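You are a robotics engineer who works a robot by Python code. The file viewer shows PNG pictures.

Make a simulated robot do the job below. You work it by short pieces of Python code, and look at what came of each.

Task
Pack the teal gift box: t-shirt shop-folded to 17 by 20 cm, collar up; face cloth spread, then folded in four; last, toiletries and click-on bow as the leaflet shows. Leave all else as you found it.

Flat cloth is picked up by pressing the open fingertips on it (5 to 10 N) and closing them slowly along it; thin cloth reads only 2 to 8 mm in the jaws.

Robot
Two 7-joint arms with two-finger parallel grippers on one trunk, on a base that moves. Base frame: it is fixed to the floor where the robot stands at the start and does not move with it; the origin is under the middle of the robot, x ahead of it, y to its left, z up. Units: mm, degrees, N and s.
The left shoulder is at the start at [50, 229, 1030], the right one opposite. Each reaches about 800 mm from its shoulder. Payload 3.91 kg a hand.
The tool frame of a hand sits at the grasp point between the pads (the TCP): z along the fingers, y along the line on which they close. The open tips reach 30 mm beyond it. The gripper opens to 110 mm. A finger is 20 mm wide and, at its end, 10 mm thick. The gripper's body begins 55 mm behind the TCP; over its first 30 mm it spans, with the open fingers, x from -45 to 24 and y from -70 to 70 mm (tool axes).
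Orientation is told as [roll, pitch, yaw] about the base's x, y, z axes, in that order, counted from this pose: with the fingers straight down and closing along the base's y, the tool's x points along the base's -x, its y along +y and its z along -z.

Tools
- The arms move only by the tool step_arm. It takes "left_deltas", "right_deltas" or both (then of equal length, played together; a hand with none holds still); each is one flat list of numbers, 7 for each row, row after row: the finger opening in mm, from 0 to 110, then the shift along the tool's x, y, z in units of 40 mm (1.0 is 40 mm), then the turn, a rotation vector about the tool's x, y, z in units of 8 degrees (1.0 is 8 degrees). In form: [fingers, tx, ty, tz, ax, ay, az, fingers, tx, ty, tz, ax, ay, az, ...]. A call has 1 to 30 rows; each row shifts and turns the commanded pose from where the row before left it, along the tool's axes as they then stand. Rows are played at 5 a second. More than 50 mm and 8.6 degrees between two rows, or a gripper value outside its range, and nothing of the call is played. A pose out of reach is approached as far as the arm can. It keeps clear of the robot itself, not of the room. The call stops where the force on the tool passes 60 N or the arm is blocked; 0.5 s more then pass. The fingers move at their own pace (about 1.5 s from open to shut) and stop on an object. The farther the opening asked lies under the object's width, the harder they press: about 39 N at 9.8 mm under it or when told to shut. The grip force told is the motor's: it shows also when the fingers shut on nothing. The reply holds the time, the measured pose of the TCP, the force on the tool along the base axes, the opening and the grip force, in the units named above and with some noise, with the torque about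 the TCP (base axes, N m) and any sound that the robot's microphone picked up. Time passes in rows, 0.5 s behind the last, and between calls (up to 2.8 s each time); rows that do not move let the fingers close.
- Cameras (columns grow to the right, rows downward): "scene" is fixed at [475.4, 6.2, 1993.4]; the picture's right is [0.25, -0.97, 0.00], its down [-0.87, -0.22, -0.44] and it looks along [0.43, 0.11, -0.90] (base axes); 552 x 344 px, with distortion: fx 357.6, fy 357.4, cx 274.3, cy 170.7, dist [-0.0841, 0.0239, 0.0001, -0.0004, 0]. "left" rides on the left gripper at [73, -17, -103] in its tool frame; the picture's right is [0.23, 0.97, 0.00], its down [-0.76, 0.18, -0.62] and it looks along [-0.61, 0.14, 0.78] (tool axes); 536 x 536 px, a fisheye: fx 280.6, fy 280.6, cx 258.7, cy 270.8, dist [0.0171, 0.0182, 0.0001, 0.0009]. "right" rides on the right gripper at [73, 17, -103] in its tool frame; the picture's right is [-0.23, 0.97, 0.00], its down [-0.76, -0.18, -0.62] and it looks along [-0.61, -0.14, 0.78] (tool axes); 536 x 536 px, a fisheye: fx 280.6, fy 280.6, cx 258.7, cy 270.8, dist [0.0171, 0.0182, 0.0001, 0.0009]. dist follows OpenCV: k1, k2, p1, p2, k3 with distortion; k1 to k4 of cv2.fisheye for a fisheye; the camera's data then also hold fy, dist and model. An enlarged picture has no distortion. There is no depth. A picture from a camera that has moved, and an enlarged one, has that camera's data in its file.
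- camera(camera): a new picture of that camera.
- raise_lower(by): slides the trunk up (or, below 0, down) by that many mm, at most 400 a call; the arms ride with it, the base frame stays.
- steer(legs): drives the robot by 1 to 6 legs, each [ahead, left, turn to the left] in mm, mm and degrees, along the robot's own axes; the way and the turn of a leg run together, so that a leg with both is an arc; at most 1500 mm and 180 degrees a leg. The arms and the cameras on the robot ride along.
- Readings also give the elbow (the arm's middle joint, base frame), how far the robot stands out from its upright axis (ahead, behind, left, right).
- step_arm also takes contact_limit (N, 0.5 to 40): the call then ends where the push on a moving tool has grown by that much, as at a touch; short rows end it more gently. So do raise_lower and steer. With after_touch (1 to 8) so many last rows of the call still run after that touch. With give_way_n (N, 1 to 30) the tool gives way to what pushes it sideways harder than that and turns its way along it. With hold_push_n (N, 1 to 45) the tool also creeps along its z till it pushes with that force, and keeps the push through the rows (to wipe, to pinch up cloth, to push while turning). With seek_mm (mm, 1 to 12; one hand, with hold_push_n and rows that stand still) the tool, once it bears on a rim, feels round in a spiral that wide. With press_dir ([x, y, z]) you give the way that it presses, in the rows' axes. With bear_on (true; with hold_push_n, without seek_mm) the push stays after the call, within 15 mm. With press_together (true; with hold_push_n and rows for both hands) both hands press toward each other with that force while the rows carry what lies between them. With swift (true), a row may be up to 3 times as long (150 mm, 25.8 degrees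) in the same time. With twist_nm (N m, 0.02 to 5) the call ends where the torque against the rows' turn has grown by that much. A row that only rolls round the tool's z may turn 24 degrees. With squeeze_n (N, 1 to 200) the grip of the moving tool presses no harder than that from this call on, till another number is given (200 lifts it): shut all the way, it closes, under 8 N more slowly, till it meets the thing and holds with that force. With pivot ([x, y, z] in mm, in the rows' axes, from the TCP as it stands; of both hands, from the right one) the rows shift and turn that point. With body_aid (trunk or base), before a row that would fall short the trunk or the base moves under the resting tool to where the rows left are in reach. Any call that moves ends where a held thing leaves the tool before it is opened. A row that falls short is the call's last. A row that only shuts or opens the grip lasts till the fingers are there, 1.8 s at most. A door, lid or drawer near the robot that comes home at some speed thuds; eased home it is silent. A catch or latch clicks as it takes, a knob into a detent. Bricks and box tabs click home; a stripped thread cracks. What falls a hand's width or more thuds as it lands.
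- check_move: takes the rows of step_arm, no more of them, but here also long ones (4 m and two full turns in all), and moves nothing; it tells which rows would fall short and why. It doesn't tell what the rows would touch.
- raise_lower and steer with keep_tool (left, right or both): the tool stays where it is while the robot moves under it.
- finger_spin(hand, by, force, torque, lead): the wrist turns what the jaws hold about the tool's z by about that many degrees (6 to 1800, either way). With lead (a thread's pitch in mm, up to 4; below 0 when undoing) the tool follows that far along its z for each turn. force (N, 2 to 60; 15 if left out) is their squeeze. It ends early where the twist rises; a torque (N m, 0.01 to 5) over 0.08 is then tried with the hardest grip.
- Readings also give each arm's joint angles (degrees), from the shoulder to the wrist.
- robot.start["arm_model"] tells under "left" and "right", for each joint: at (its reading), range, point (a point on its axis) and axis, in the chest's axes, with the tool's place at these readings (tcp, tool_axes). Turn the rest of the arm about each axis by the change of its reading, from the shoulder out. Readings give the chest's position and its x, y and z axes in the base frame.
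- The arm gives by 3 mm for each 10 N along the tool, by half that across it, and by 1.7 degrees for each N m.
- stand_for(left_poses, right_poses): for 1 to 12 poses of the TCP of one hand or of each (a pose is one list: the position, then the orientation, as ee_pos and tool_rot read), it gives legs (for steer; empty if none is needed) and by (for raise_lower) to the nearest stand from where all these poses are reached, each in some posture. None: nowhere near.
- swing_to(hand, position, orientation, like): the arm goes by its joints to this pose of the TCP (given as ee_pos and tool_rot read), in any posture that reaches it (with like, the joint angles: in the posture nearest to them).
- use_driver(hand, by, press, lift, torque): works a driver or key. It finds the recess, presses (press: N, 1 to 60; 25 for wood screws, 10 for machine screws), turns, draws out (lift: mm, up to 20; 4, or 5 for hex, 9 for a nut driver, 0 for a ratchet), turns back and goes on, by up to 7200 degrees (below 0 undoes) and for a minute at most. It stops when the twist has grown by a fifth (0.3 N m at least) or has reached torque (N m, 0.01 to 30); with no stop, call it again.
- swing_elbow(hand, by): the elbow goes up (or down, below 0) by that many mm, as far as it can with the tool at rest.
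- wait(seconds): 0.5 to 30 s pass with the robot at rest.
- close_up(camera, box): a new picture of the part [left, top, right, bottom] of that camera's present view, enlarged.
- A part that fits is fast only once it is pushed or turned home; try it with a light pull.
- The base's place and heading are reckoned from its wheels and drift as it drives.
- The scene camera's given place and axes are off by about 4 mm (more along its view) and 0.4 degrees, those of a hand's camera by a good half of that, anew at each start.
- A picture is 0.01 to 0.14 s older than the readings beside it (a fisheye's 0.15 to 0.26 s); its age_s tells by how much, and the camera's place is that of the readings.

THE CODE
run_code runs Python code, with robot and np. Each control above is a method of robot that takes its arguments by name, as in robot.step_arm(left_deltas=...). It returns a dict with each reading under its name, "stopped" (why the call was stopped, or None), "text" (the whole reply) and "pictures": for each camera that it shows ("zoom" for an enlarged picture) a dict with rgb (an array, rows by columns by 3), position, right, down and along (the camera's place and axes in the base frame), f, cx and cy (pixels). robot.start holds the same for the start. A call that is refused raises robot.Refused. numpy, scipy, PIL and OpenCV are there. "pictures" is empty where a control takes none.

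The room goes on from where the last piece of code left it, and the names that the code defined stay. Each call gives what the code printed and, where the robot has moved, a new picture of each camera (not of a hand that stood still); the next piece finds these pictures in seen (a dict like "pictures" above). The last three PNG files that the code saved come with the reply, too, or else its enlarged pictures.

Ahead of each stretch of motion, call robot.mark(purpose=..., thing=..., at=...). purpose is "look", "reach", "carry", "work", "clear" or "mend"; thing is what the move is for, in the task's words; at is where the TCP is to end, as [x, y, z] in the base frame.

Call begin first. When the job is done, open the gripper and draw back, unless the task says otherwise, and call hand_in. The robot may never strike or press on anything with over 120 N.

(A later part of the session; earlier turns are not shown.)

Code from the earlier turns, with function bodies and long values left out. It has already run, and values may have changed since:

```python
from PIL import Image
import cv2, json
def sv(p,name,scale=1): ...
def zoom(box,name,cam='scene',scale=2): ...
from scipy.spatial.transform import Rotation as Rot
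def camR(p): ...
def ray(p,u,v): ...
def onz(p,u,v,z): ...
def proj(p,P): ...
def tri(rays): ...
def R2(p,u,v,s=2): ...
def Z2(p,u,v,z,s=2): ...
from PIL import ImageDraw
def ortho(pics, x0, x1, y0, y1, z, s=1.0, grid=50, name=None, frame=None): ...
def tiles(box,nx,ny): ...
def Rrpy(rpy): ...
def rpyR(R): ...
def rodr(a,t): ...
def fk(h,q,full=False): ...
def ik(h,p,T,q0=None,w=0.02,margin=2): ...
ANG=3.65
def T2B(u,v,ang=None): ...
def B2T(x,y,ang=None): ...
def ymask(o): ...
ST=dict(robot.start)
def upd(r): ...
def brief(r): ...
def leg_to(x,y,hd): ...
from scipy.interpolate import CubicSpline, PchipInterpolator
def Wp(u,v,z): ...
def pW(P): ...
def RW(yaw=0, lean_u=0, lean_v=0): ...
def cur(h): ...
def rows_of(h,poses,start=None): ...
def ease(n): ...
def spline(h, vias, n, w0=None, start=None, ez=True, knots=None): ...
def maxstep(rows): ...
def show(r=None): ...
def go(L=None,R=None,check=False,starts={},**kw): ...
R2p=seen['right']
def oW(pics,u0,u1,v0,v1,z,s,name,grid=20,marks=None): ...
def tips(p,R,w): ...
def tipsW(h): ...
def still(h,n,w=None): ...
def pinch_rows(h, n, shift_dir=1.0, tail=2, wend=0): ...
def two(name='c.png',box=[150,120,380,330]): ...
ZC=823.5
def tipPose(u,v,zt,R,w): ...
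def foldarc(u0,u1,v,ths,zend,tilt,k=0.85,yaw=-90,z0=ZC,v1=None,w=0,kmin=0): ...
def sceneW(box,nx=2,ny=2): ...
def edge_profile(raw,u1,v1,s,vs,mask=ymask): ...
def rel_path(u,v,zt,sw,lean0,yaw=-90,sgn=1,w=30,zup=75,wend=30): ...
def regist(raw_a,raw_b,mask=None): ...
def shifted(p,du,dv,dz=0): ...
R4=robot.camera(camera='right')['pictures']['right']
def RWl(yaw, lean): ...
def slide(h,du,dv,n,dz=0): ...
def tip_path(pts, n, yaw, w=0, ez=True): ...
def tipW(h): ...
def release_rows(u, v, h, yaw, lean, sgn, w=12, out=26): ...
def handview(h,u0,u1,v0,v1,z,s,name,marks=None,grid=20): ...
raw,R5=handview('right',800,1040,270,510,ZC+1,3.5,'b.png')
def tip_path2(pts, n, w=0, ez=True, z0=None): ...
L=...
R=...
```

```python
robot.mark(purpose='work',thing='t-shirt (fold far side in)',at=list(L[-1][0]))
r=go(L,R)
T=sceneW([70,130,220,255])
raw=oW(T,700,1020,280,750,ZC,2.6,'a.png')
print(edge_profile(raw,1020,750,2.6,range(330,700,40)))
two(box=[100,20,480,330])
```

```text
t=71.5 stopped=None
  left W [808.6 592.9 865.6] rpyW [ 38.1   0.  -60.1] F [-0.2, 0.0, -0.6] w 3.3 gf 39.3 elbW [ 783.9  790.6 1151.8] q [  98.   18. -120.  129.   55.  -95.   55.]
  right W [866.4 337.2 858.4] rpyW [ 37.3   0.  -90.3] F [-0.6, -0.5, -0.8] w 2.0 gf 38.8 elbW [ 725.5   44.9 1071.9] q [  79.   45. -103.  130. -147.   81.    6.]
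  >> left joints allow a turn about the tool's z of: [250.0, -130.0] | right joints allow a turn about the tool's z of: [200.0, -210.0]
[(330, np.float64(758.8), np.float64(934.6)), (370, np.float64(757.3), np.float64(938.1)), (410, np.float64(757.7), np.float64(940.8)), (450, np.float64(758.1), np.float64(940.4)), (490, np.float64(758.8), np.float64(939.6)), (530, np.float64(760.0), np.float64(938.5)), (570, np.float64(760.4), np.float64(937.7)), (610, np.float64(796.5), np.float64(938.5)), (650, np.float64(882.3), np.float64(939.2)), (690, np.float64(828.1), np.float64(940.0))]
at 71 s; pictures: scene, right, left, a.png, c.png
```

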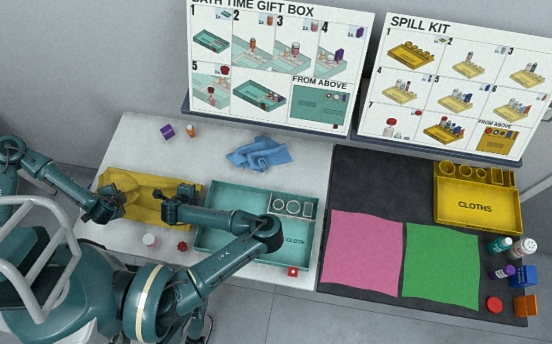

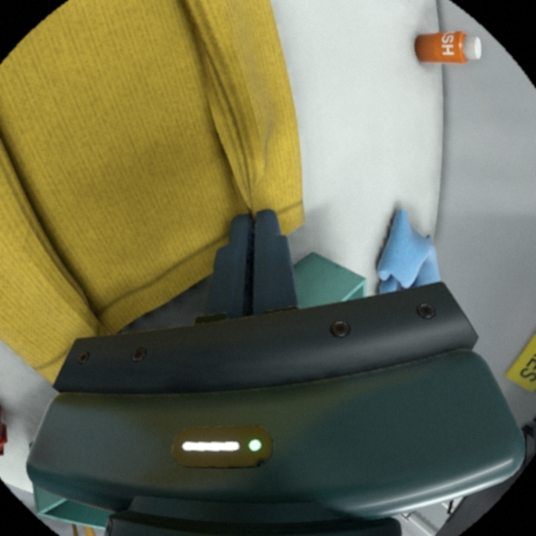

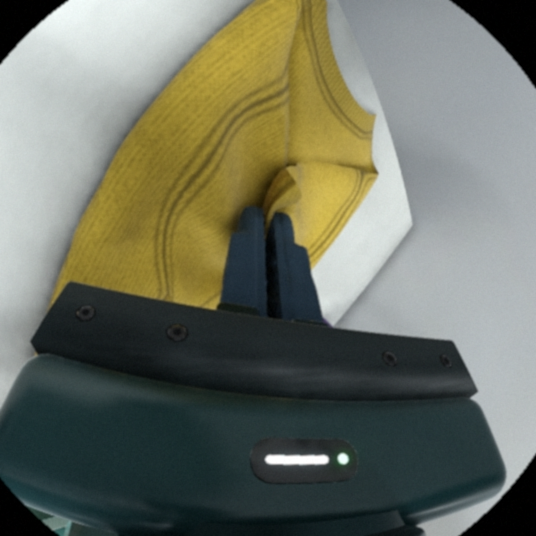

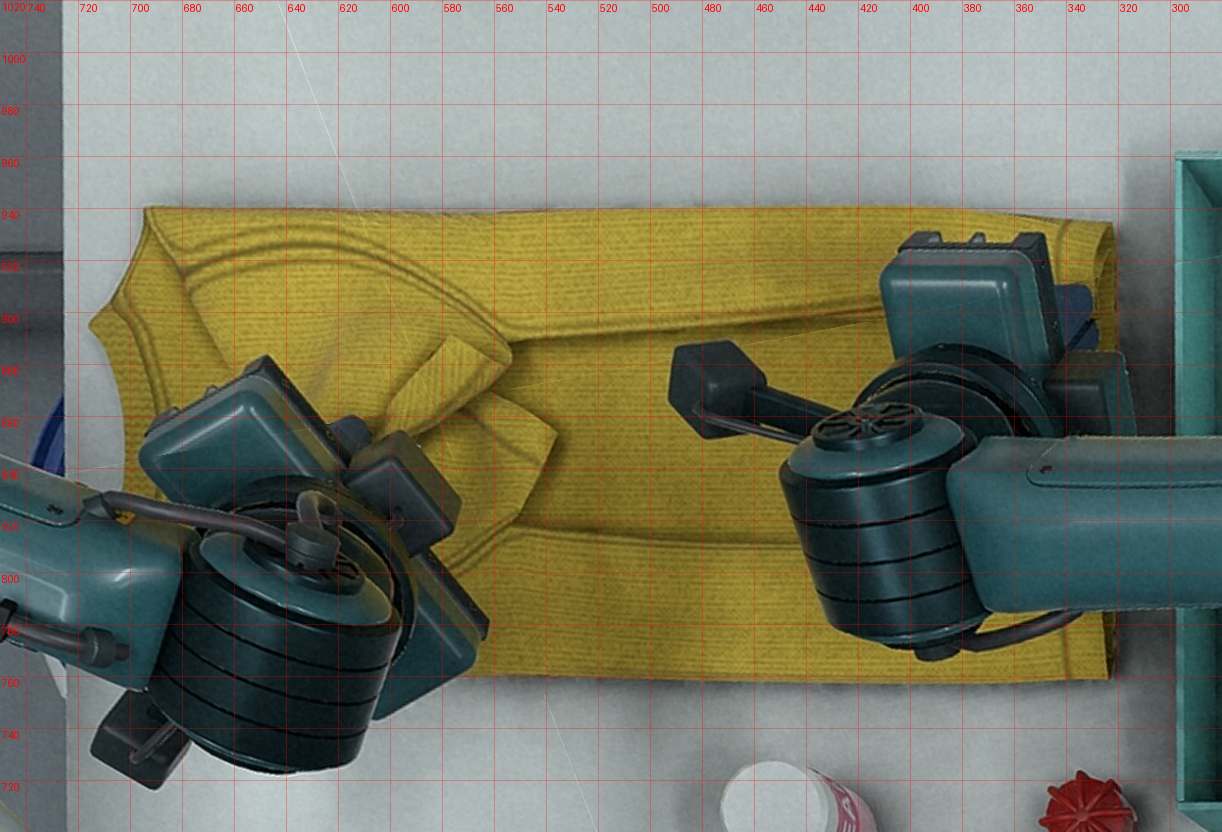

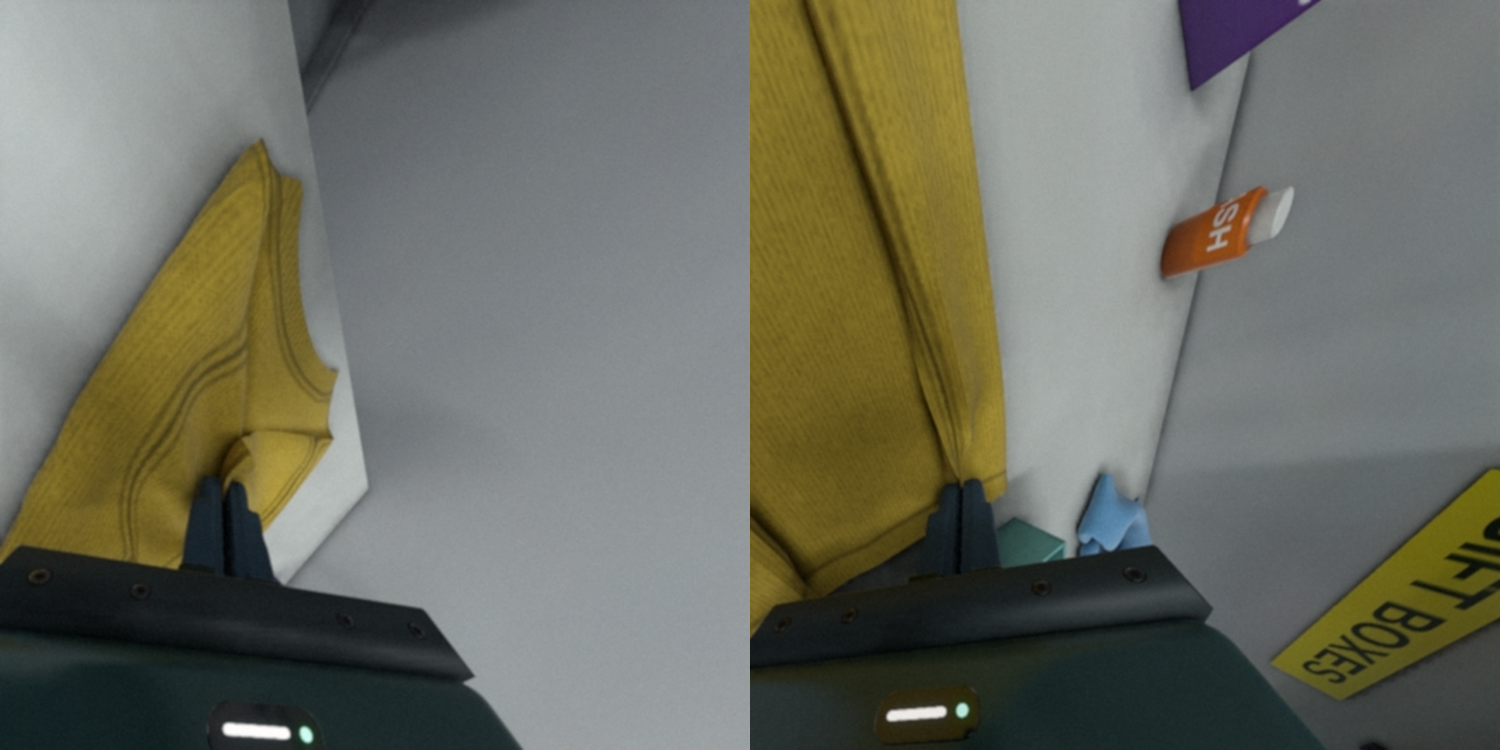

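```python
L=[tipPose(825-19*s,602,ZC+22-3*s,RWl(-60,38),0) for s in ease(4)]
R=[tipPose(885.5-14*s,338,ZC+14-2*s,RWl(-90,38),0) for s in ease(4)]
go(L,R,check=True)
r=go(L,R)
T=sceneW([70,130,220,255])
raw=oW(T,700,1020,280,750,ZC,2.6,'a.png')
print(edge_profile(raw,1020,750,2.6,range(330,700,40)))
```

```text
{'left_deltas': array([6. , 0.1]), 'right_deltas': array([4.4, 0.8])}
every row is in reach
t=72.6 stopped=None
  left W [790.3 592.6 866.5] rpyW [ 38.1   0.  -60.1] F [-0.1, -0.2, -0.4] w 3.3 gf 39.2 elbW [ 785.7  785.6 1148. ] q [  97.   17. -120.  132.   55.  -97.   59.]
  right W [853.1 337.8 859.1] rpyW [ 38.1  -0.1 -90. ] F [-0.5, -0.4, -0.9] w 2.0 gf 38.7 elbW [ 723.2   44.3 1069. ] q [  79.   46. -104.  133. -150.   83.    7.]
  >> left joints allow a turn about the tool's z of: [250.0, -130.0] | right joints allow a turn about the tool's z of: [190.0, -210.0]
[(330, np.float64(758.1), np.float64(929.2)), (370, np.float64(758.8), np.float64(931.9)), (410, np.float64(853.1), np.float64(932.7)), (450, np.float64(756.5), np.float64(932.3)), (490, np.float64(756.9), np.float64(931.2)), (530, np.float64(758.1), np.float64(929.6)), (570, np.float64(771.2), np.float64(928.8)), (610, np.float64(775.0), np.float64(929.6)), (650, np.float64(863.1), np.float64(930.8)), (690, np.float64(809.6), np.float64(930.8))]
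at 73 s; pictures: scene, right, left, a.png
```

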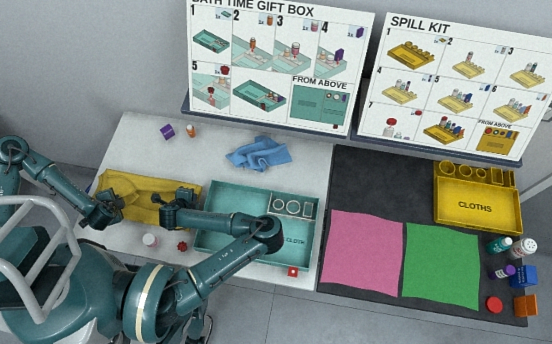

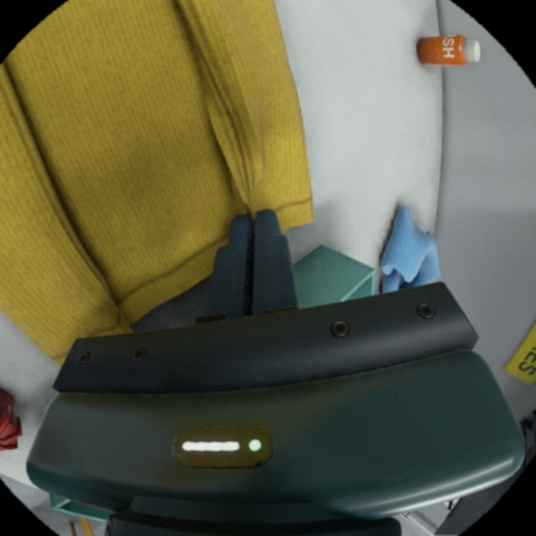

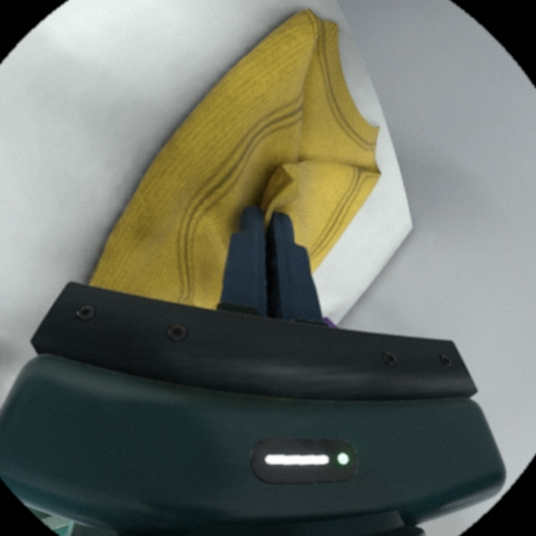

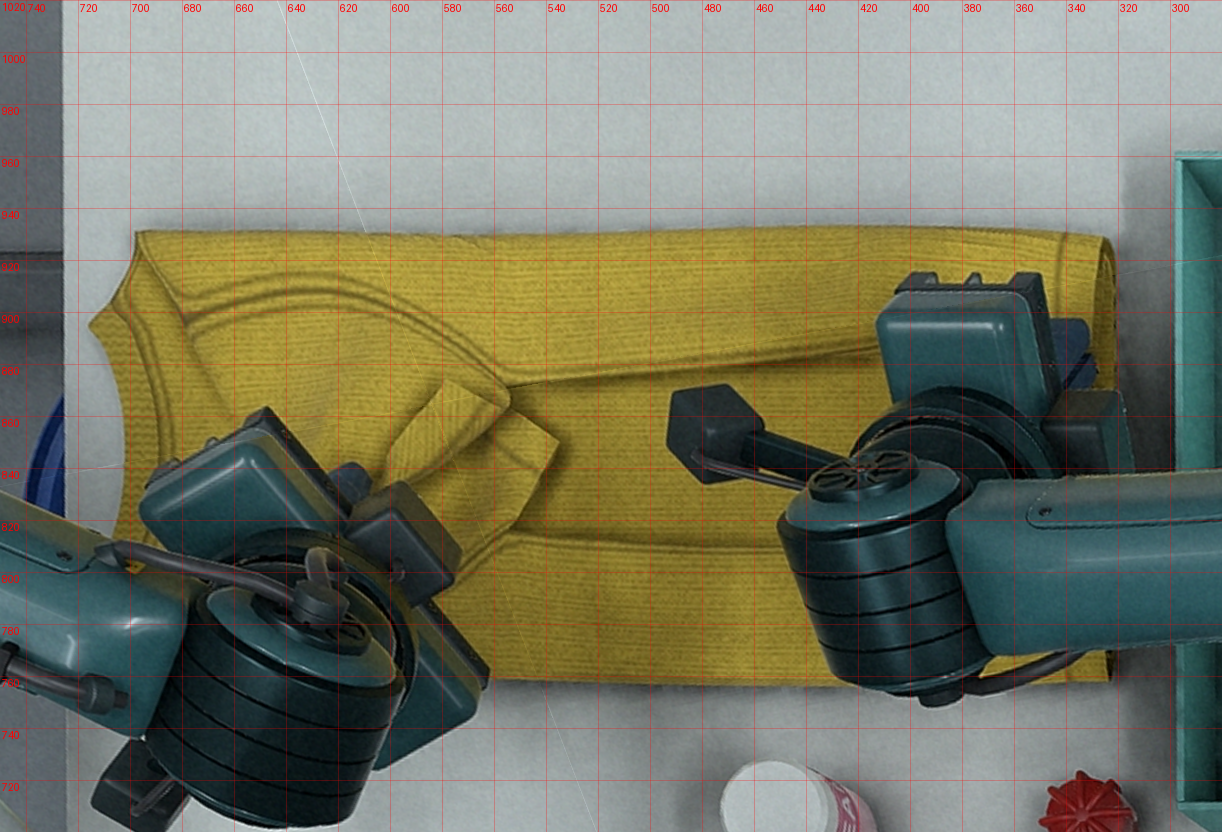

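```python
def release2(u,v,h,yaw,lean,sgn,w=12,out=24,lean1=None):
    a=np.radians(yaw+90); d=np.array([np.cos(a),np.sin(a)])*sgn; rows=[]; R=RWl(yaw,lean)
    tp=Wp(u,v,ZC+h)
    for ww in (6,w): rows.append((tp-sgn*R[:,1]*(ww-3)/2-R[:,2]*30,R,ww))
    tp=tp-sgn*R[:,1]*(w-3)/2
    for f,dz in((0.3,0),(0.65,1),(1.0,4)):
        Rr=RWl(yaw,lean+((lean if lean1 is None else lean1)-lean)*f)
        rows.append((tp+Wp(d[0]*out*f,d[1]*out*f,dz)-Rr[:,2]*30,Rr,w))
    return rows
robot.mark(purpose='clear',thing='t-shirt (let go of far side)',at=list(Wp(800,590,935)))
L=release2(804,602,19,-60,38,-1,lean1=28); R=release2(868,338,12,-90,38,-1,lean1=28)
L+=spline('left',[tipPose(778,585,ZC+52,RWl(-70,14),16),tipPose(800,580,ZC+90,RWl(-92,0),20)],9,start=L[-1][:2],w0=12)
R+=spline('right',[tipPose(830,337,ZC+46,RWl(-98,14),18),tipPose(800,330,ZC+85,RWl(-120,0),26)],9,start=R[-1][:2],w0=12)
go(L,R,check=True)
r=go(L,R)
T=sceneW([70,130,220,255])
raw=oW(T,700,1020,280,750,ZC,2.6,'a.png')
print(edge_profile(raw,1020,750,2.6,range(330,700,40)))
```

```text
{'left_deltas': array([11.1,  6.3]), 'right_deltas': array([11.3,  6.2])}
every row is in reach
t=76.1 stopped=None
  left W [799.8 580.5 943.6] rpyW [ -0.1  -0.3 -91.9] F [-0.3, 0.7, -0.4] w 20.5 gf 0.1 elbW [ 742.   873.5 1173.9] q [ 103.   35. -101.  121.   97.  -82.   -9.]
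  right W [799.5 330.8 938.7] rpyW [   0.1    0.1 -119.9] F [-0.7, 0.0, -0.8] w 26.4 gf 0.0 elbW [ 725.    39.9 1109.9] q [ 87.  47. -85. 125. -90.  94.  20.]
  >> left joints allow a turn about the tool's z of: [160.0, -180.0] | right joints allow a turn about the tool's z of: [150.0, -190.0]
[(330, np.float64(756.9), np.float64(864.2)), (370, np.float64(755.8), np.float64(835.4)), (410, np.float64(755.4), np.float64(804.6)), (450, np.float64(755.4), np.float64(828.5)), (490, np.float64(755.8), np.float64(893.8)), (530, np.float64(756.9), np.float64(926.2)), (570, np.float64(758.5), np.float64(924.2)), (610, np.float64(760.0), np.float64(923.1)), (650, np.float64(764.2), np.float64(921.9)), (690, np.float64(770.0), np.float64(813.5))]
at 76 s; pictures: scene, right, left, a.png
```

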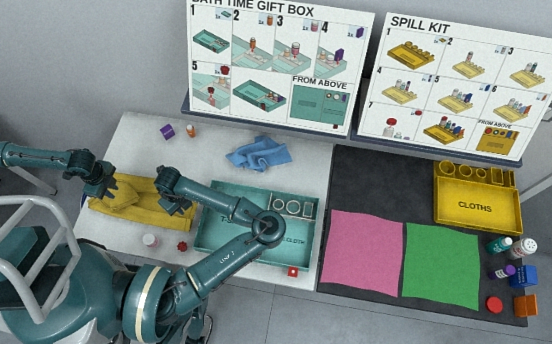

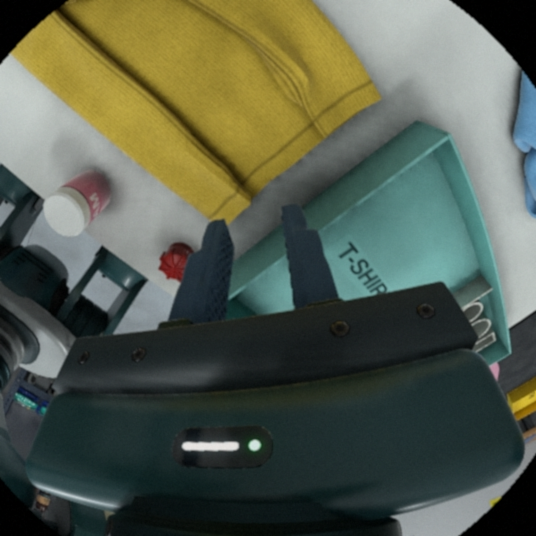

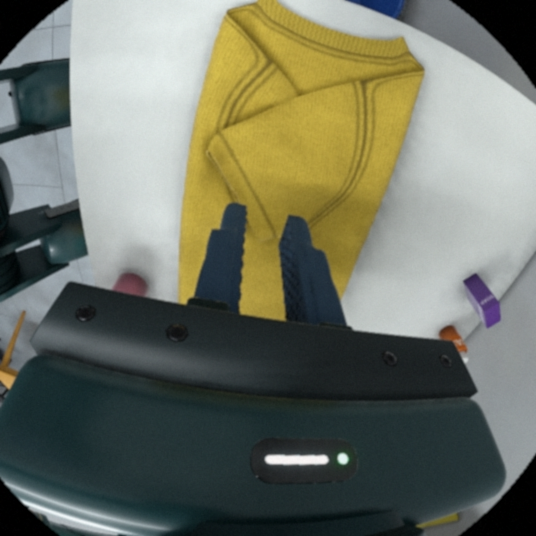

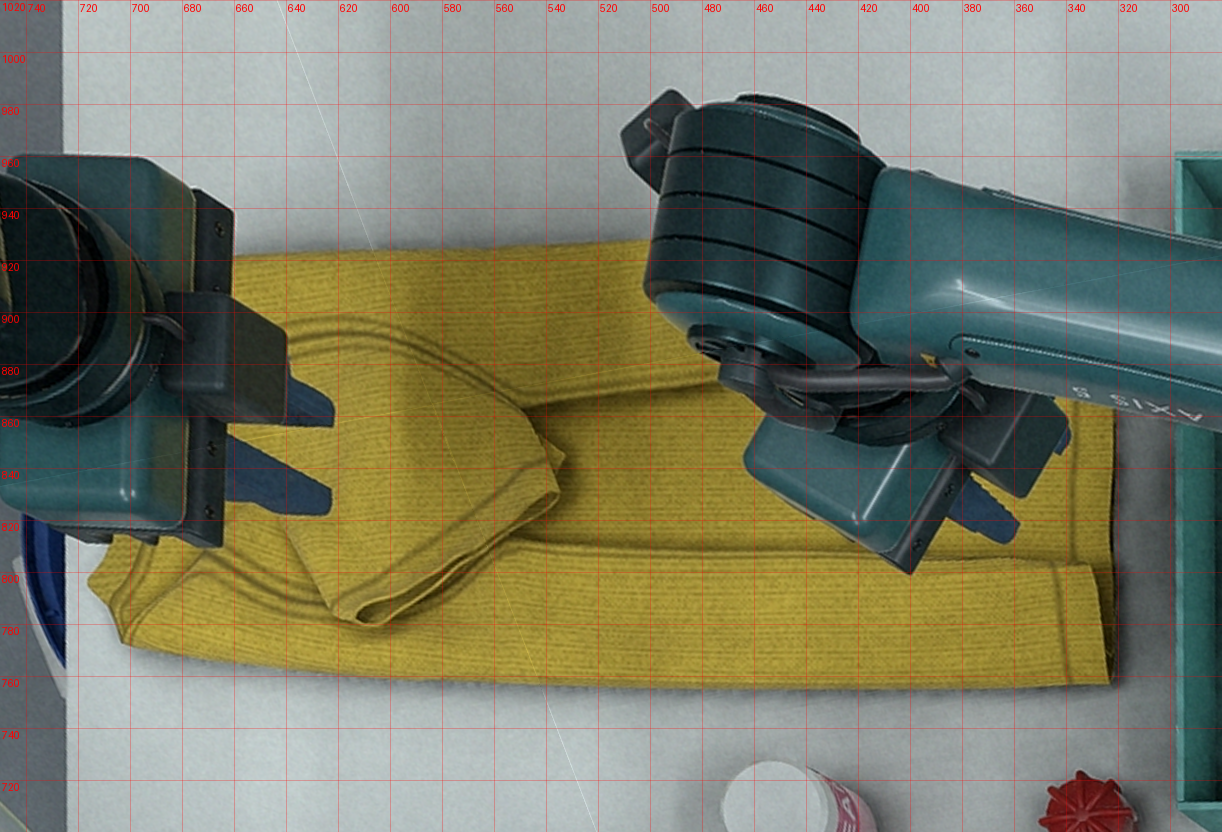

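```python
raw,L6=handview('left',700,960,480,740,ZC+6,3.2,'a.png')
print(edge_profile(raw,960,740,3.2,range(500,720,20)))
raw,R6=handview('right',700,960,270,530,ZC+6,3.2,'b.png')
print(edge_profile(raw,960,530,3.2,range(330,520,20)))
print(pW(L6['position']),pW(R6['position']))
```

```text
[(500, np.float64(739.7), np.float64(914.1)), (520, np.float64(740.0), np.float64(912.5)), (540, np.float64(740.3), np.float64(911.9)), (560, np.float64(741.2), np.float64(910.6)), (580, np.float64(741.9), np.float64(910.3)), (600, np.float64(743.1), np.float64(909.7)), (620, np.float64(744.4), np.float64(908.8)), (640, np.float64(746.6), np.float64(907.8)), (660, np.float64(748.8), np.float64(906.6)), (680, np.float64(750.6), np.float64(905.3)), (700, np.float64(754.7), np.float64(904.1))]
[(330, np.float64(745.9), np.float64(913.8)), (350, np.float64(744.1), np.float64(915.6)), (370, np.float64(742.8), np.float64(916.2)), (390, np.float64(742.2), np.float64(916.6)), (410, np.float64(741.6), np.float64(911.2)), (430, np.float64(741.2), np.float64(888.1)), (450, np.float64(740.9), np.float64(890.6)), (470, np.float64(741.2), np.float64(912.5)), (490, np.float64(741.2), np.float64(894.1)), (510, np.float64(741.6), np.float64(872.8))]
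[ 785.6  655.2 1046.5] [ 850.8  385.5 1040.7]
at 76 s; pictures: a.png, b.png
```

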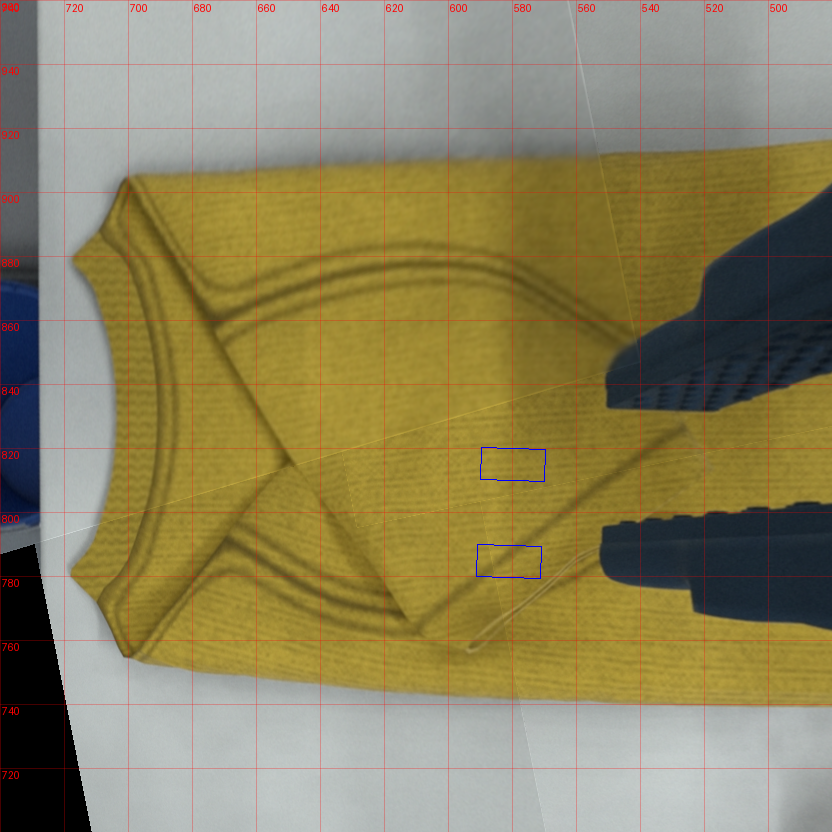

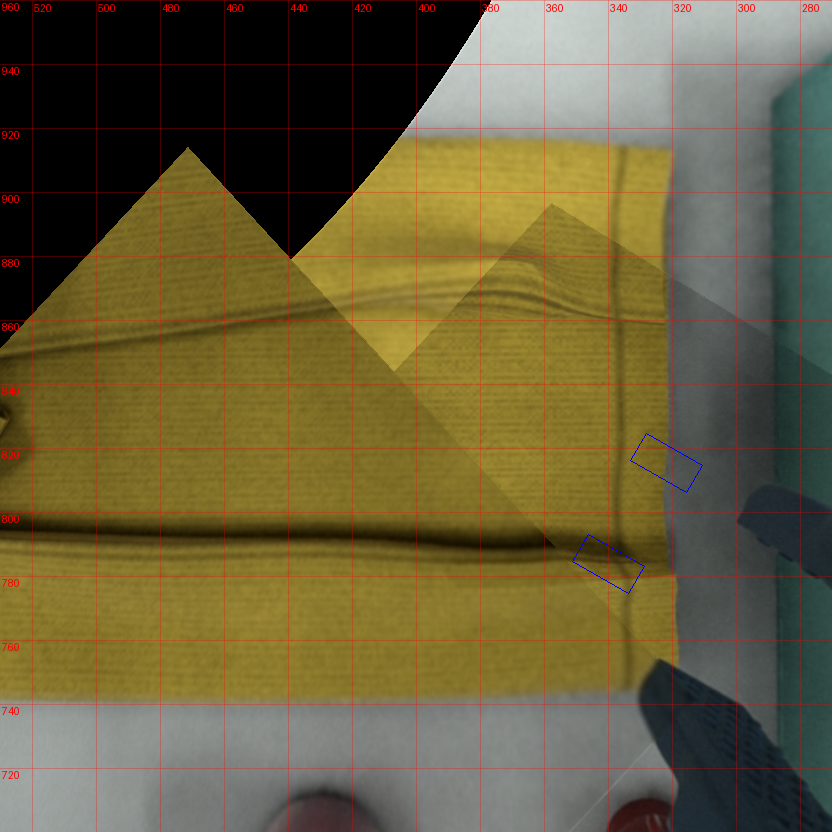

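```python
def toolplane(h,x0,name,yr=(-80,80),zr=(-70,40),s=6):
    p=robot.camera(camera=h)['pictures'][h]; P0,R=cur(h)
    ys=np.arange(yr[0],yr[1],1/s); zs=np.arange(zr[0],zr[1],1/s); YY,ZZ=np.meshgrid(ys,zs)
    P=P0+np.stack([np.full_like(YY,x0),YY,ZZ],-1)@R.T
    uv=proj(p,P).astype(np.float32); im=cv2.remap(np.ascontiguousarray(p['rgb']),uv[...,0],uv[...,1],cv2.INTER_CUBIC)
    im=Image.fromarray(im); d=ImageDraw.Draw(im,'RGBA')
    for y in range(yr[0],yr[1],10): d.line([((y-yr[0])*s,0),((y-yr[0])*s,im.height)],fill=(255,0,0,90)); d.text(((y-yr[0])*s+2,2),str(y),fill=(255,0,0,255))
    for z in range(zr[0],zr[1],10): d.line([(0,(z-zr[0])*s),(im.width,(z-zr[0])*s)],fill=(255,0,0,90)); d.text((2,(z-zr[0])*s+2),str(z),fill=(255,0,0,255))
    im.save(name)
toolplane('right',10,'a.png'); toolplane('left',10,'b.png')
print('box wall',[pW(tri([ray(R6,447,132),ray(R5,238,285)])[0])])
print('box BL corner top', pW(tri([ray(R6,447,132),ray(R4,283,240)])[0]), pW(tri([ray(R6,447,132),ray(R2p,482,243)])[0]), 'bottom',pW(tri([ray(R6,419,122),ray(R2p,450,213)])[0]))
```

```text
box wall [array([940.7, 270.4, 854.2])]
box BL corner top [939.6 280.8 842.6] [928.4 288.4 872.9] bottom [933.3 282.2 820.6]
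at 76 s; pictures: a.png, b.png
```

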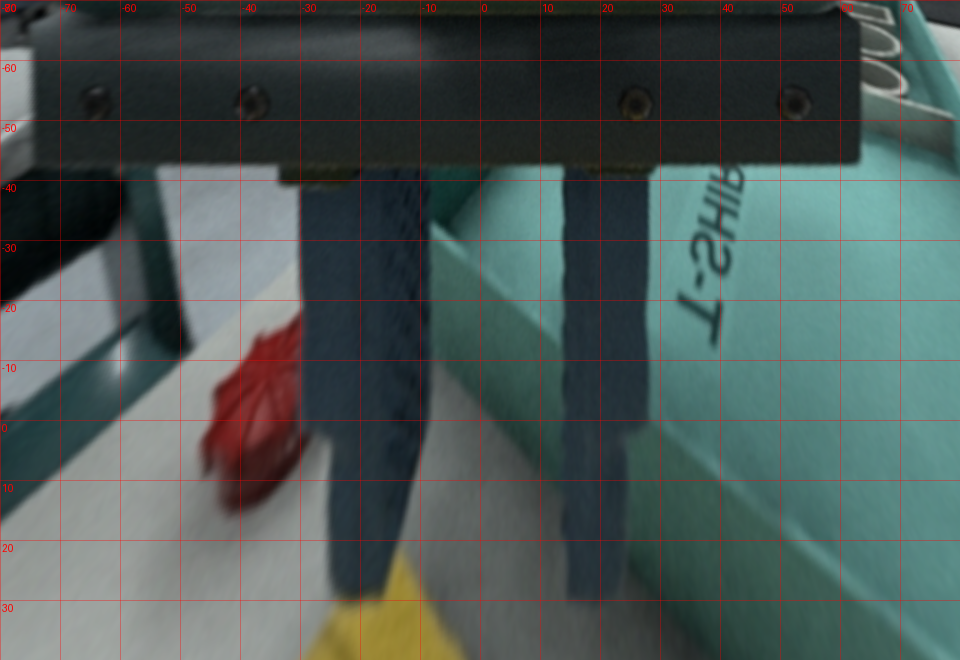

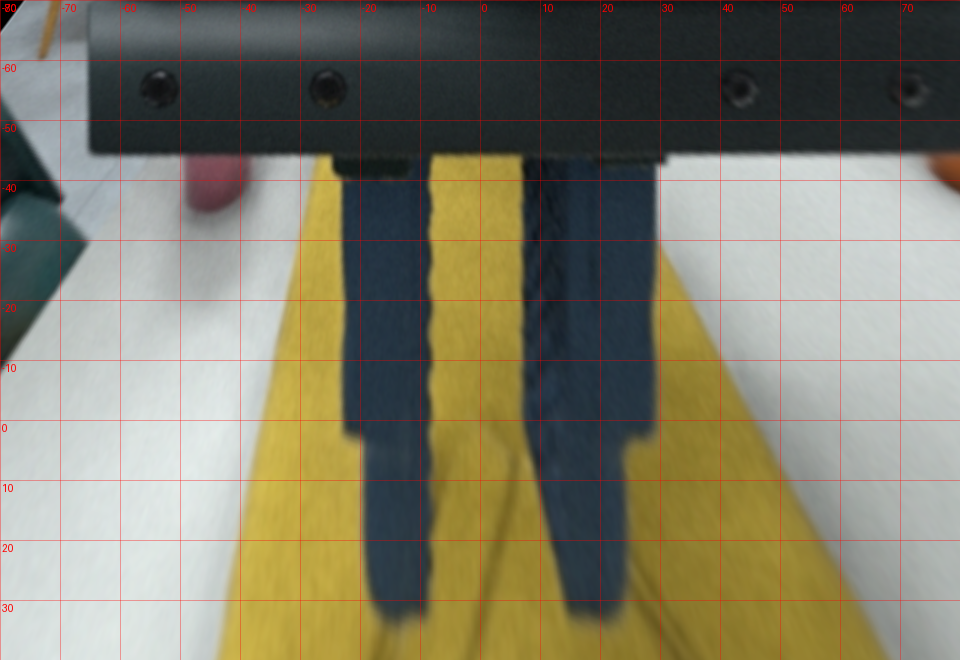

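```python
def mk(vias): return [tipPose(a[0],a[1],ZC+a[2],RW(a[3],a[4],a[5]),a[6]) for a in vias]
L=spline('left',mk([[885,450,85,-140,-5,4,26],[888,332,34,-180,-8,9,29]]),18)
R=spline('right',mk([[768,331,70,-155,6,5,27],[765,332,34,-180,8,9,27]]),18)
go(L,R,check=True)
def halfpath(u,lu,v0=345.,vend=664.,hend=38.,n=28,tilt=-25):
    return tip_path2([[u,v0,3,-180,lu,9],[u,v0+16,62,-180,lu,8],[u,v0+55,120,-180,lu,5],[u,v0+115,160,-180,lu,0],[u,v0+180,168,-180,lu,-7],[u,v0+235,130,-180,lu,-15],[u,v0+282,82,-180,lu,-22],[u,vend,hend,-180,lu,tilt]],n)
# long rows: whole plan in few steps
def chk(Ls,Rs):
    r=robot.check_move(left_deltas=rows_of('left',Ls),right_deltas=rows_of('right',Rs)); print(r['text'])
chk(L[2::3]+halfpath(888,-8,n=14),R[2::3]+halfpath(765,8,n=14))
print('no lean:'); chk(mk([[885,450,85,-140,0,4,26],[888,332,34,-180,0,9,29]]),mk([[768,331,70,-155,0,5,27],[765,332,34,-180,0,9,27]]))
print('4 deg:'); chk(mk([[885,450,85,-140,-4,4,26],[888,332,34,-180,-4,9,29]]),mk([[768,331,70,-155,4,5,27],[765,332,34,-180,4,9,27]]))
```

```text
{'left_deltas': array([20.1,  6.5]), 'right_deltas': array([5.8, 4.5])}
left hand would fall short: row 17, 18 (row 17: joint 2 at its end (1 is at the shoulder); short by 5.0 mm and 1.0 degrees; no clear posture reaches the last pose from here; it does with the base 0.0 mm ahead and -100.0 to the left; it does with the tool turned by [-15.0, -1.0, 2.0] degrees about the base axes; with body_aid the robot looks for a place from which the rows are in reach)
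left hand would fall short: row 6 (row 6: joint 2 at its end (1 is at the shoulder); short by 13.0 mm and 4.0 degrees; another posture of the arm reaches the last pose; with body_aid the robot looks for a place from which the rows are in reach)
right hand would fall short: row 17, 18, 19, 20 (row 17: joint 2 at its end (1 is at the shoulder); short by 13.0 mm and 1.0 degrees; no clear posture reaches the last pose from here; it does with the base 0.0 mm ahead and 100.0 to the left and the trunk moved by 150.0; with body_aid the robot looks for a place from which the rows are in reach)
no lean:
every row is in reach
4 deg:
left hand would fall short: row 2 (row 2: joint 2 at its end (1 is at the shoulder); short by 5.0 mm and 1.0 degrees; no clear posture reaches the last pose from here; it does with the base 0.0 mm ahead and -100.0 to the left and the trunk moved by -150.0; with body_aid the robot looks for a place from which the rows are in reach)
at 76 s; pictures: scene
```

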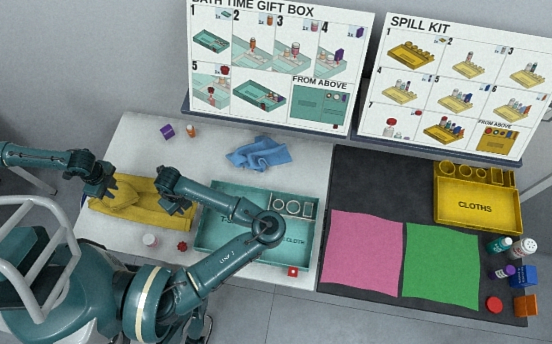

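```python
def plist(poses): return [[*map(float,p),*map(float,rpyR(R))] for p,R,w in poses]
KL=mk([[888,332,0,-180,-8,9,29]])+halfpath(888,-8,n=4); KR=mk([[765,332,0,-180,8,9,27]])+halfpath(765,8,n=4)
print(robot.stand_for(left_poses=plist(KL),right_poses=plist(KR))['text'])
def reach(h,poses,ub,vb,hd,cz=None,q0=None):
    cz=ST['chest position'][2] if cz is None else cz
    C=Wp(ub,vb,cz); Rb=Rot.from_euler('z',ANG+hd,degrees=True).as_matrix(); q=np.array(ST[h+'_joint angles']) if q0 is None else q0; worst=0; Q=[]
    for p,R,w in poses:
        q,e,ea=ik(h,Rb.T@(p-C),Rb.T@R,q0=q,margin=3); worst=max(worst,e+3*ea); Q.append(q)
    return worst,np.array(Q)
print(pW(np.array(ST['chest position'])))
for hd in (1,-10,-20,-30):
    for ub in (410,440):
        print(hd,ub,[(vb,round(reach('left',KL,ub,vb,hd)[0]),round(reach('right',KR,ub,vb,hd)[0])) for vb in (440,480,520,560,600,640,680)])
```

```text
legs: None
by: None
[ 440.5  475.6 1120.4]
1 410 [(440, 11, 112), (480, 42, 73), (520, 75, 34), (560, 109, 0), (600, 144, 0), (640, 180, 0), (680, 217, 0)]
1 440 [(440, 0, 113), (480, 28, 75), (520, 62, 36), (560, 98, 1), (600, 133, 0), (640, 170, 0), (680, 207, 0)]
-10 410 [(440, 0, 171), (480, 0, 133), (520, 15, 94), (560, 48, 55), (600, 82, 16), (640, 117, 0), (680, 152, 0)]
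-10 440 [(440, 0, 171), (480, 0, 132), (520, 1, 94), (560, 35, 55), (600, 70, 16), (640, 106, 0), (680, 143, 0)]
-20 410 [(440, 0, 221), (480, 0, 183), (520, 0, 145), (560, 0, 107), (600, 30, 68), (640, 63, 30), (680, 98, 0)]
-20 440 [(440, 0, 219), (480, 0, 181), (520, 0, 143), (560, 0, 104), (600, 17, 65), (640, 51, 27), (680, 87, 0)]
-30 410 [(440, 0, 266), (480, 0, 229), (520, 0, 191), (560, 0, 154), (600, 0, 117), (640, 17, 80), (680, 50, 42)]
-30 440 [(440, 0, 261), (480, 0, 224), (520, 0, 187), (560, 0, 149), (600, 0, 111), (640, 3, 73), (680, 37, 35)]
at 76 s; pictures: scene
```

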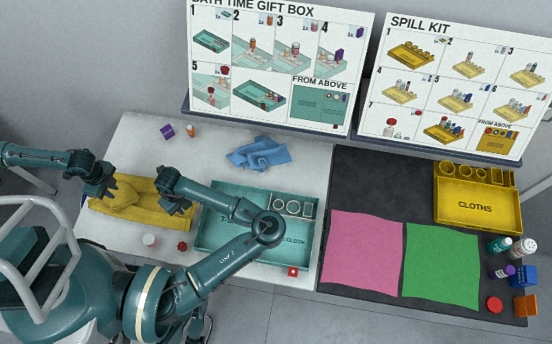

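```python
def drive(u,v,hd=0.,**kw):
    x,y=T2B(u,v); r=upd(robot.steer(legs=[leg_to(x,y,ANG+hd)],**kw)); show(r)
    print('  base W',np.round(B2T(*ST['robot x, y, heading'][:2]),1),'hd',round(ST['robot x, y, heading'][2]-ANG,1)); return r
robot.mark(purpose='reach',thing='t-shirt (hem corners)',at=list(Wp(888,330,856)))
r=drive(436,422,0)
L=spline('left',mk([[885,420,85,-140,-5,4,26],[888,333,30,-180,-8,9,29]]),18)
R=spline('right',mk([[768,320,75,-155,6,5,27],[765,333,30,-180,8,9,27]]),18)
r=go(L,R,check=True)
```

```text
t=77.5 stopped=None
  left W [797.9 521.1 943.6] rpyW [  0.   -0.2 -93.1] F [-0.3, 0.1, -0.7] w 20.5 gf 0.1 elbW [ 746.3  815.  1175. ] q [ 103.   35. -101.  121.   97.  -82.   -9.]
  right W [792.7 271.6 938.4] rpyW [   0.1    0.1 -121. ] F [-1.1, 0.4, -0.7] w 26.4 gf 0.2 elbW [ 712.5  -17.4 1110. ] q [ 87.  47. -85. 125. -90.  94.  20.]
  base W [435.  420.8] hd -0.4
{'left_deltas': array([17.5,  6.4]), 'right_deltas': array([7.5, 4.4])}
every row is in reach
at 78 s; pictures: scene, right, left
```

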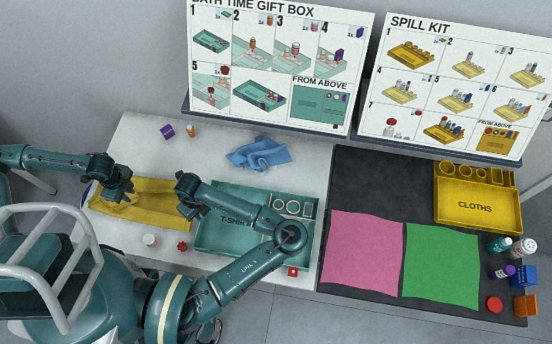

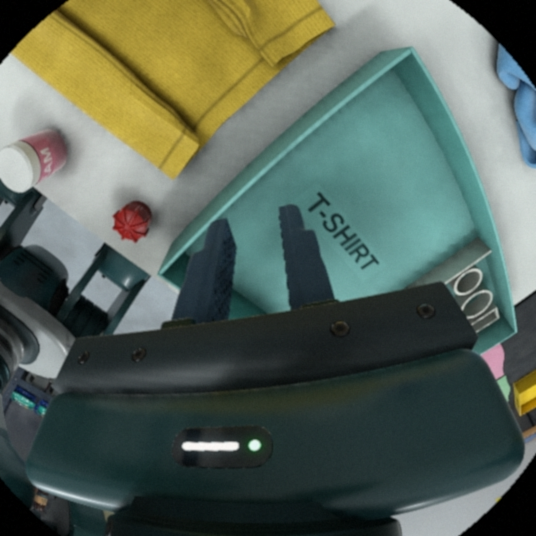

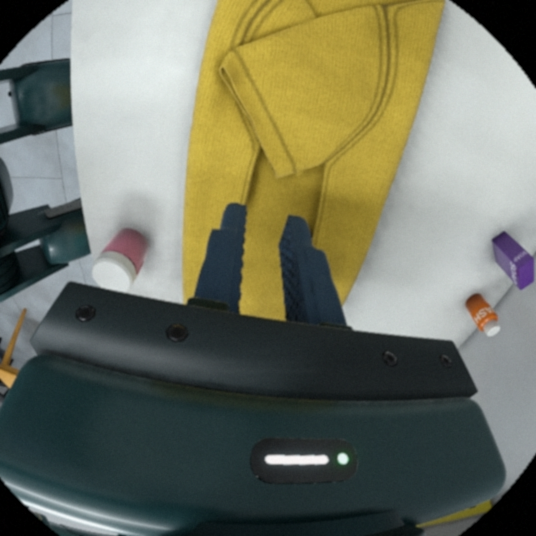

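```python
from scipy.spatial import cKDTree
def boxpts(x0,x1,y0,y1,z0,z1,d=7):
    g=np.meshgrid(*[np.linspace(a,b,max(2,int((b-a)/d)+1)) for a,b in((x0,x1),(y0,y1),(z0,z1))]); return np.stack(g,-1).reshape(-1,3)
def handpts(h,w=30):
    sg=-1 if h=='left' else 1
    P=[boxpts(-24,24,-70,70,-112,-55),boxpts(-45,-24,-24,24,-112,-55),boxpts(-10,10,w/2,w/2+14,-55,30),boxpts(-10,10,-w/2-14,-w/2,-55,30)]
    c=boxpts(-46,46,-46,46,-155,-112); P.append(c[np.hypot(c[:,0],c[:,1])<=46])
    c=boxpts(-58,58,-58,58,-58,58); P.append(c[np.linalg.norm(c,axis=1)<=58]+[0,0,-190])
    c=boxpts(-24,24,-24,24,-24,24,5); P.append(c[np.linalg.norm(c,axis=1)<=24]+[81,sg*19,-114]); P.append(boxpts(40,80,sg*12-8,sg*12+8,-140,-118))
    return np.vstack(P)
def gap(Ls,Rs):
    out=[]
    for (p,R,w),(q,S,w2) in zip(Ls,Rs):
        a=p+handpts('left',w)@R.T; b=q+handpts('right',w2)@S.T; out.append(cKDTree(a).query(b)[0].min())
    return np.round(out)
print(gap(L,R))
if gap(L,R).min()>10:
    r=go(L,R); two(box=[130,80,400,330])
```

```text
[117. 107.  95.  83.  70.  60.  51.  45.  39.  33.  28.  24.  21.  19.
  18.  17.  17.  17.]
t=81.5 stopped=None
  left W [892.  328.3 882.8] rpyW [  -8.9   -8.1 -179.2] F [0.0, 0.2, -0.4] w 28.4 gf 0.1 elbW [ 785.7  565.1 1112. ] q [  89.  -12. -100.   55.   99.  -93. -113.]
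  right W [760.7 327.4 883.1] rpyW [ -9.    8.  179.3] F [-0.8, 0.1, -0.5] w 26.4 gf 0.2 elbW [ 720.4   -1.6 1063.1] q [  76.   43.  -88.  134. -111.   83.   91.]
  >> left joints allow a turn about the tool's z of: [60.0, -290.0] | right joints allow a turn about the tool's z of: [90.0, -270.0]
at 81 s; pictures: scene, right, left, c.png
```

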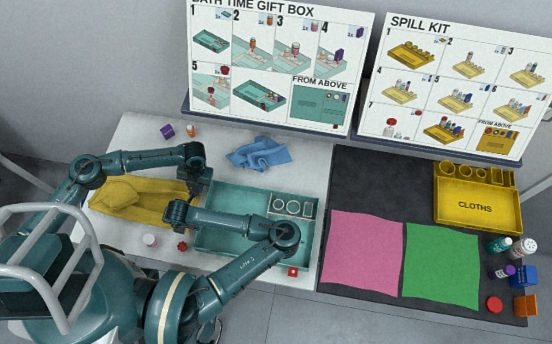

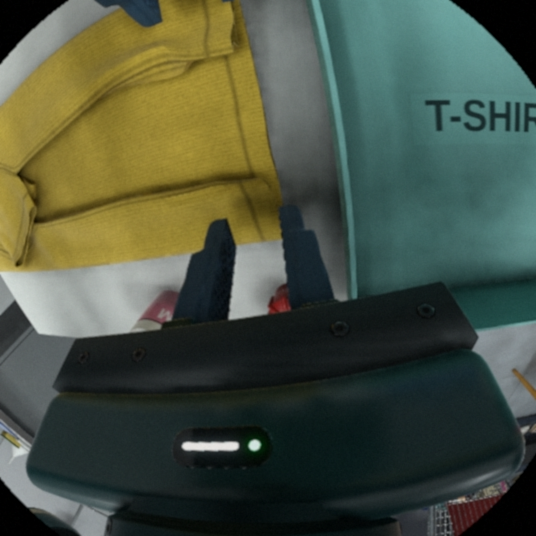

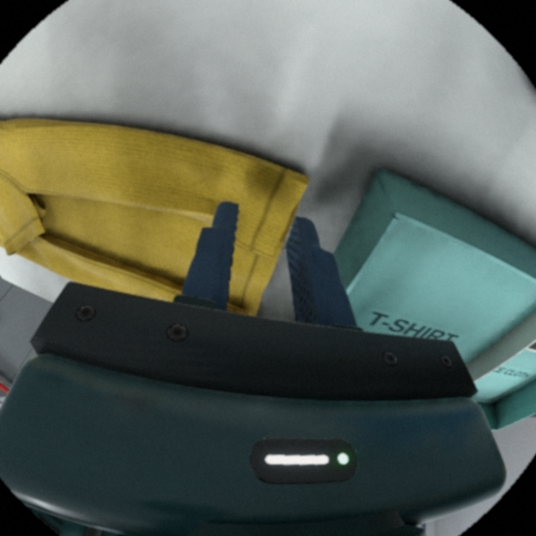

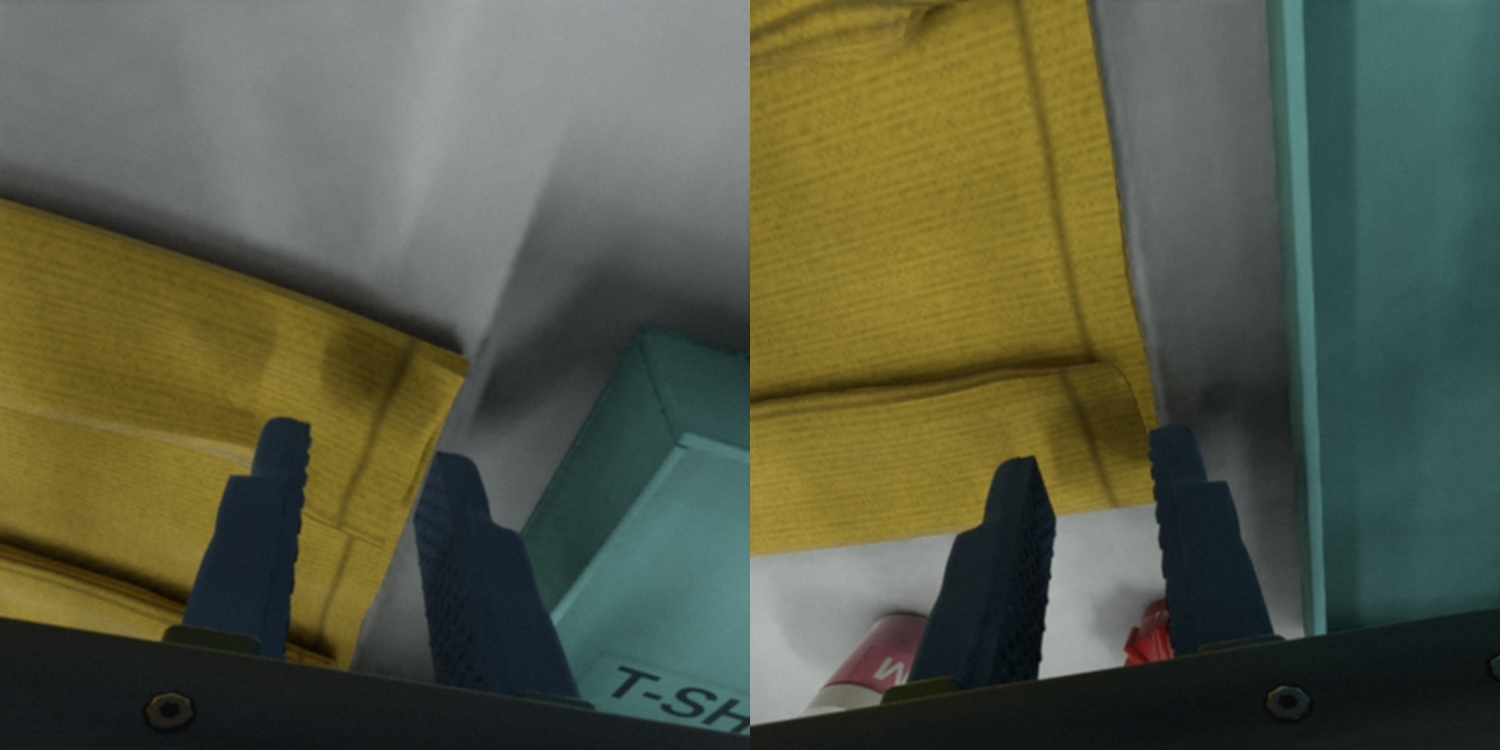

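```python
CORR={'left':np.array([-1.3,-2.8,0]),'right':np.array([0,1.0,0])}
def fix(h,p):
    q=dict(p); q['position']=np.array(p['position'])+cur(h)[1]@CORR[h]; return q
def hcam(h): return fix(h,robot.camera(camera=h)['pictures'][h])
def hzoom(h,box): return fix(h,robot.close_up(camera=h,box=[int(x) for x in box])['pictures']['zoom'])
def handview(h,u0,u1,v0,v1,z,s,name,marks=None,grid=20):
    p=hcam(h); pics=[p]
    us=np.linspace(u0,u1,3); vs=np.linspace(v0,v1,3)
    for i in range(2):
        for j in range(2):
            P=np.array([Wp(a,b,z) for a in np.linspace(us[i],us[i+1],4) for b in np.linspace(vs[j],vs[j+1],4)])
            uv=np.clip(proj(p,P),0,535); l,t=uv.min(0)-3; rr,b=uv.max(0)+3; b=min(b,340)
            if rr-l>20 and b-t>20 and max(rr-l,b-t)<230:
                try: pics.append(hzoom(h,[max(l,0),max(t,0),min(rr,536),b]))
                except Exception as e: pass
    return oW(pics,u0,u1,v0,v1,z,s,name,grid=grid,marks=tipsW(h) if marks is None else marks),p
_=handview('left',820,960,260,400,ZC+1,5,'a.png',grid=10)
_=handview('right',710,850,260,400,ZC+1,5,'b.png',grid=10)
print(tipW('left'),tipW('right'))
```

```text
[887.8 332.9  30. ] [764.9 332.1  30.3]
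at 81 s; pictures: a.png, b.png
```

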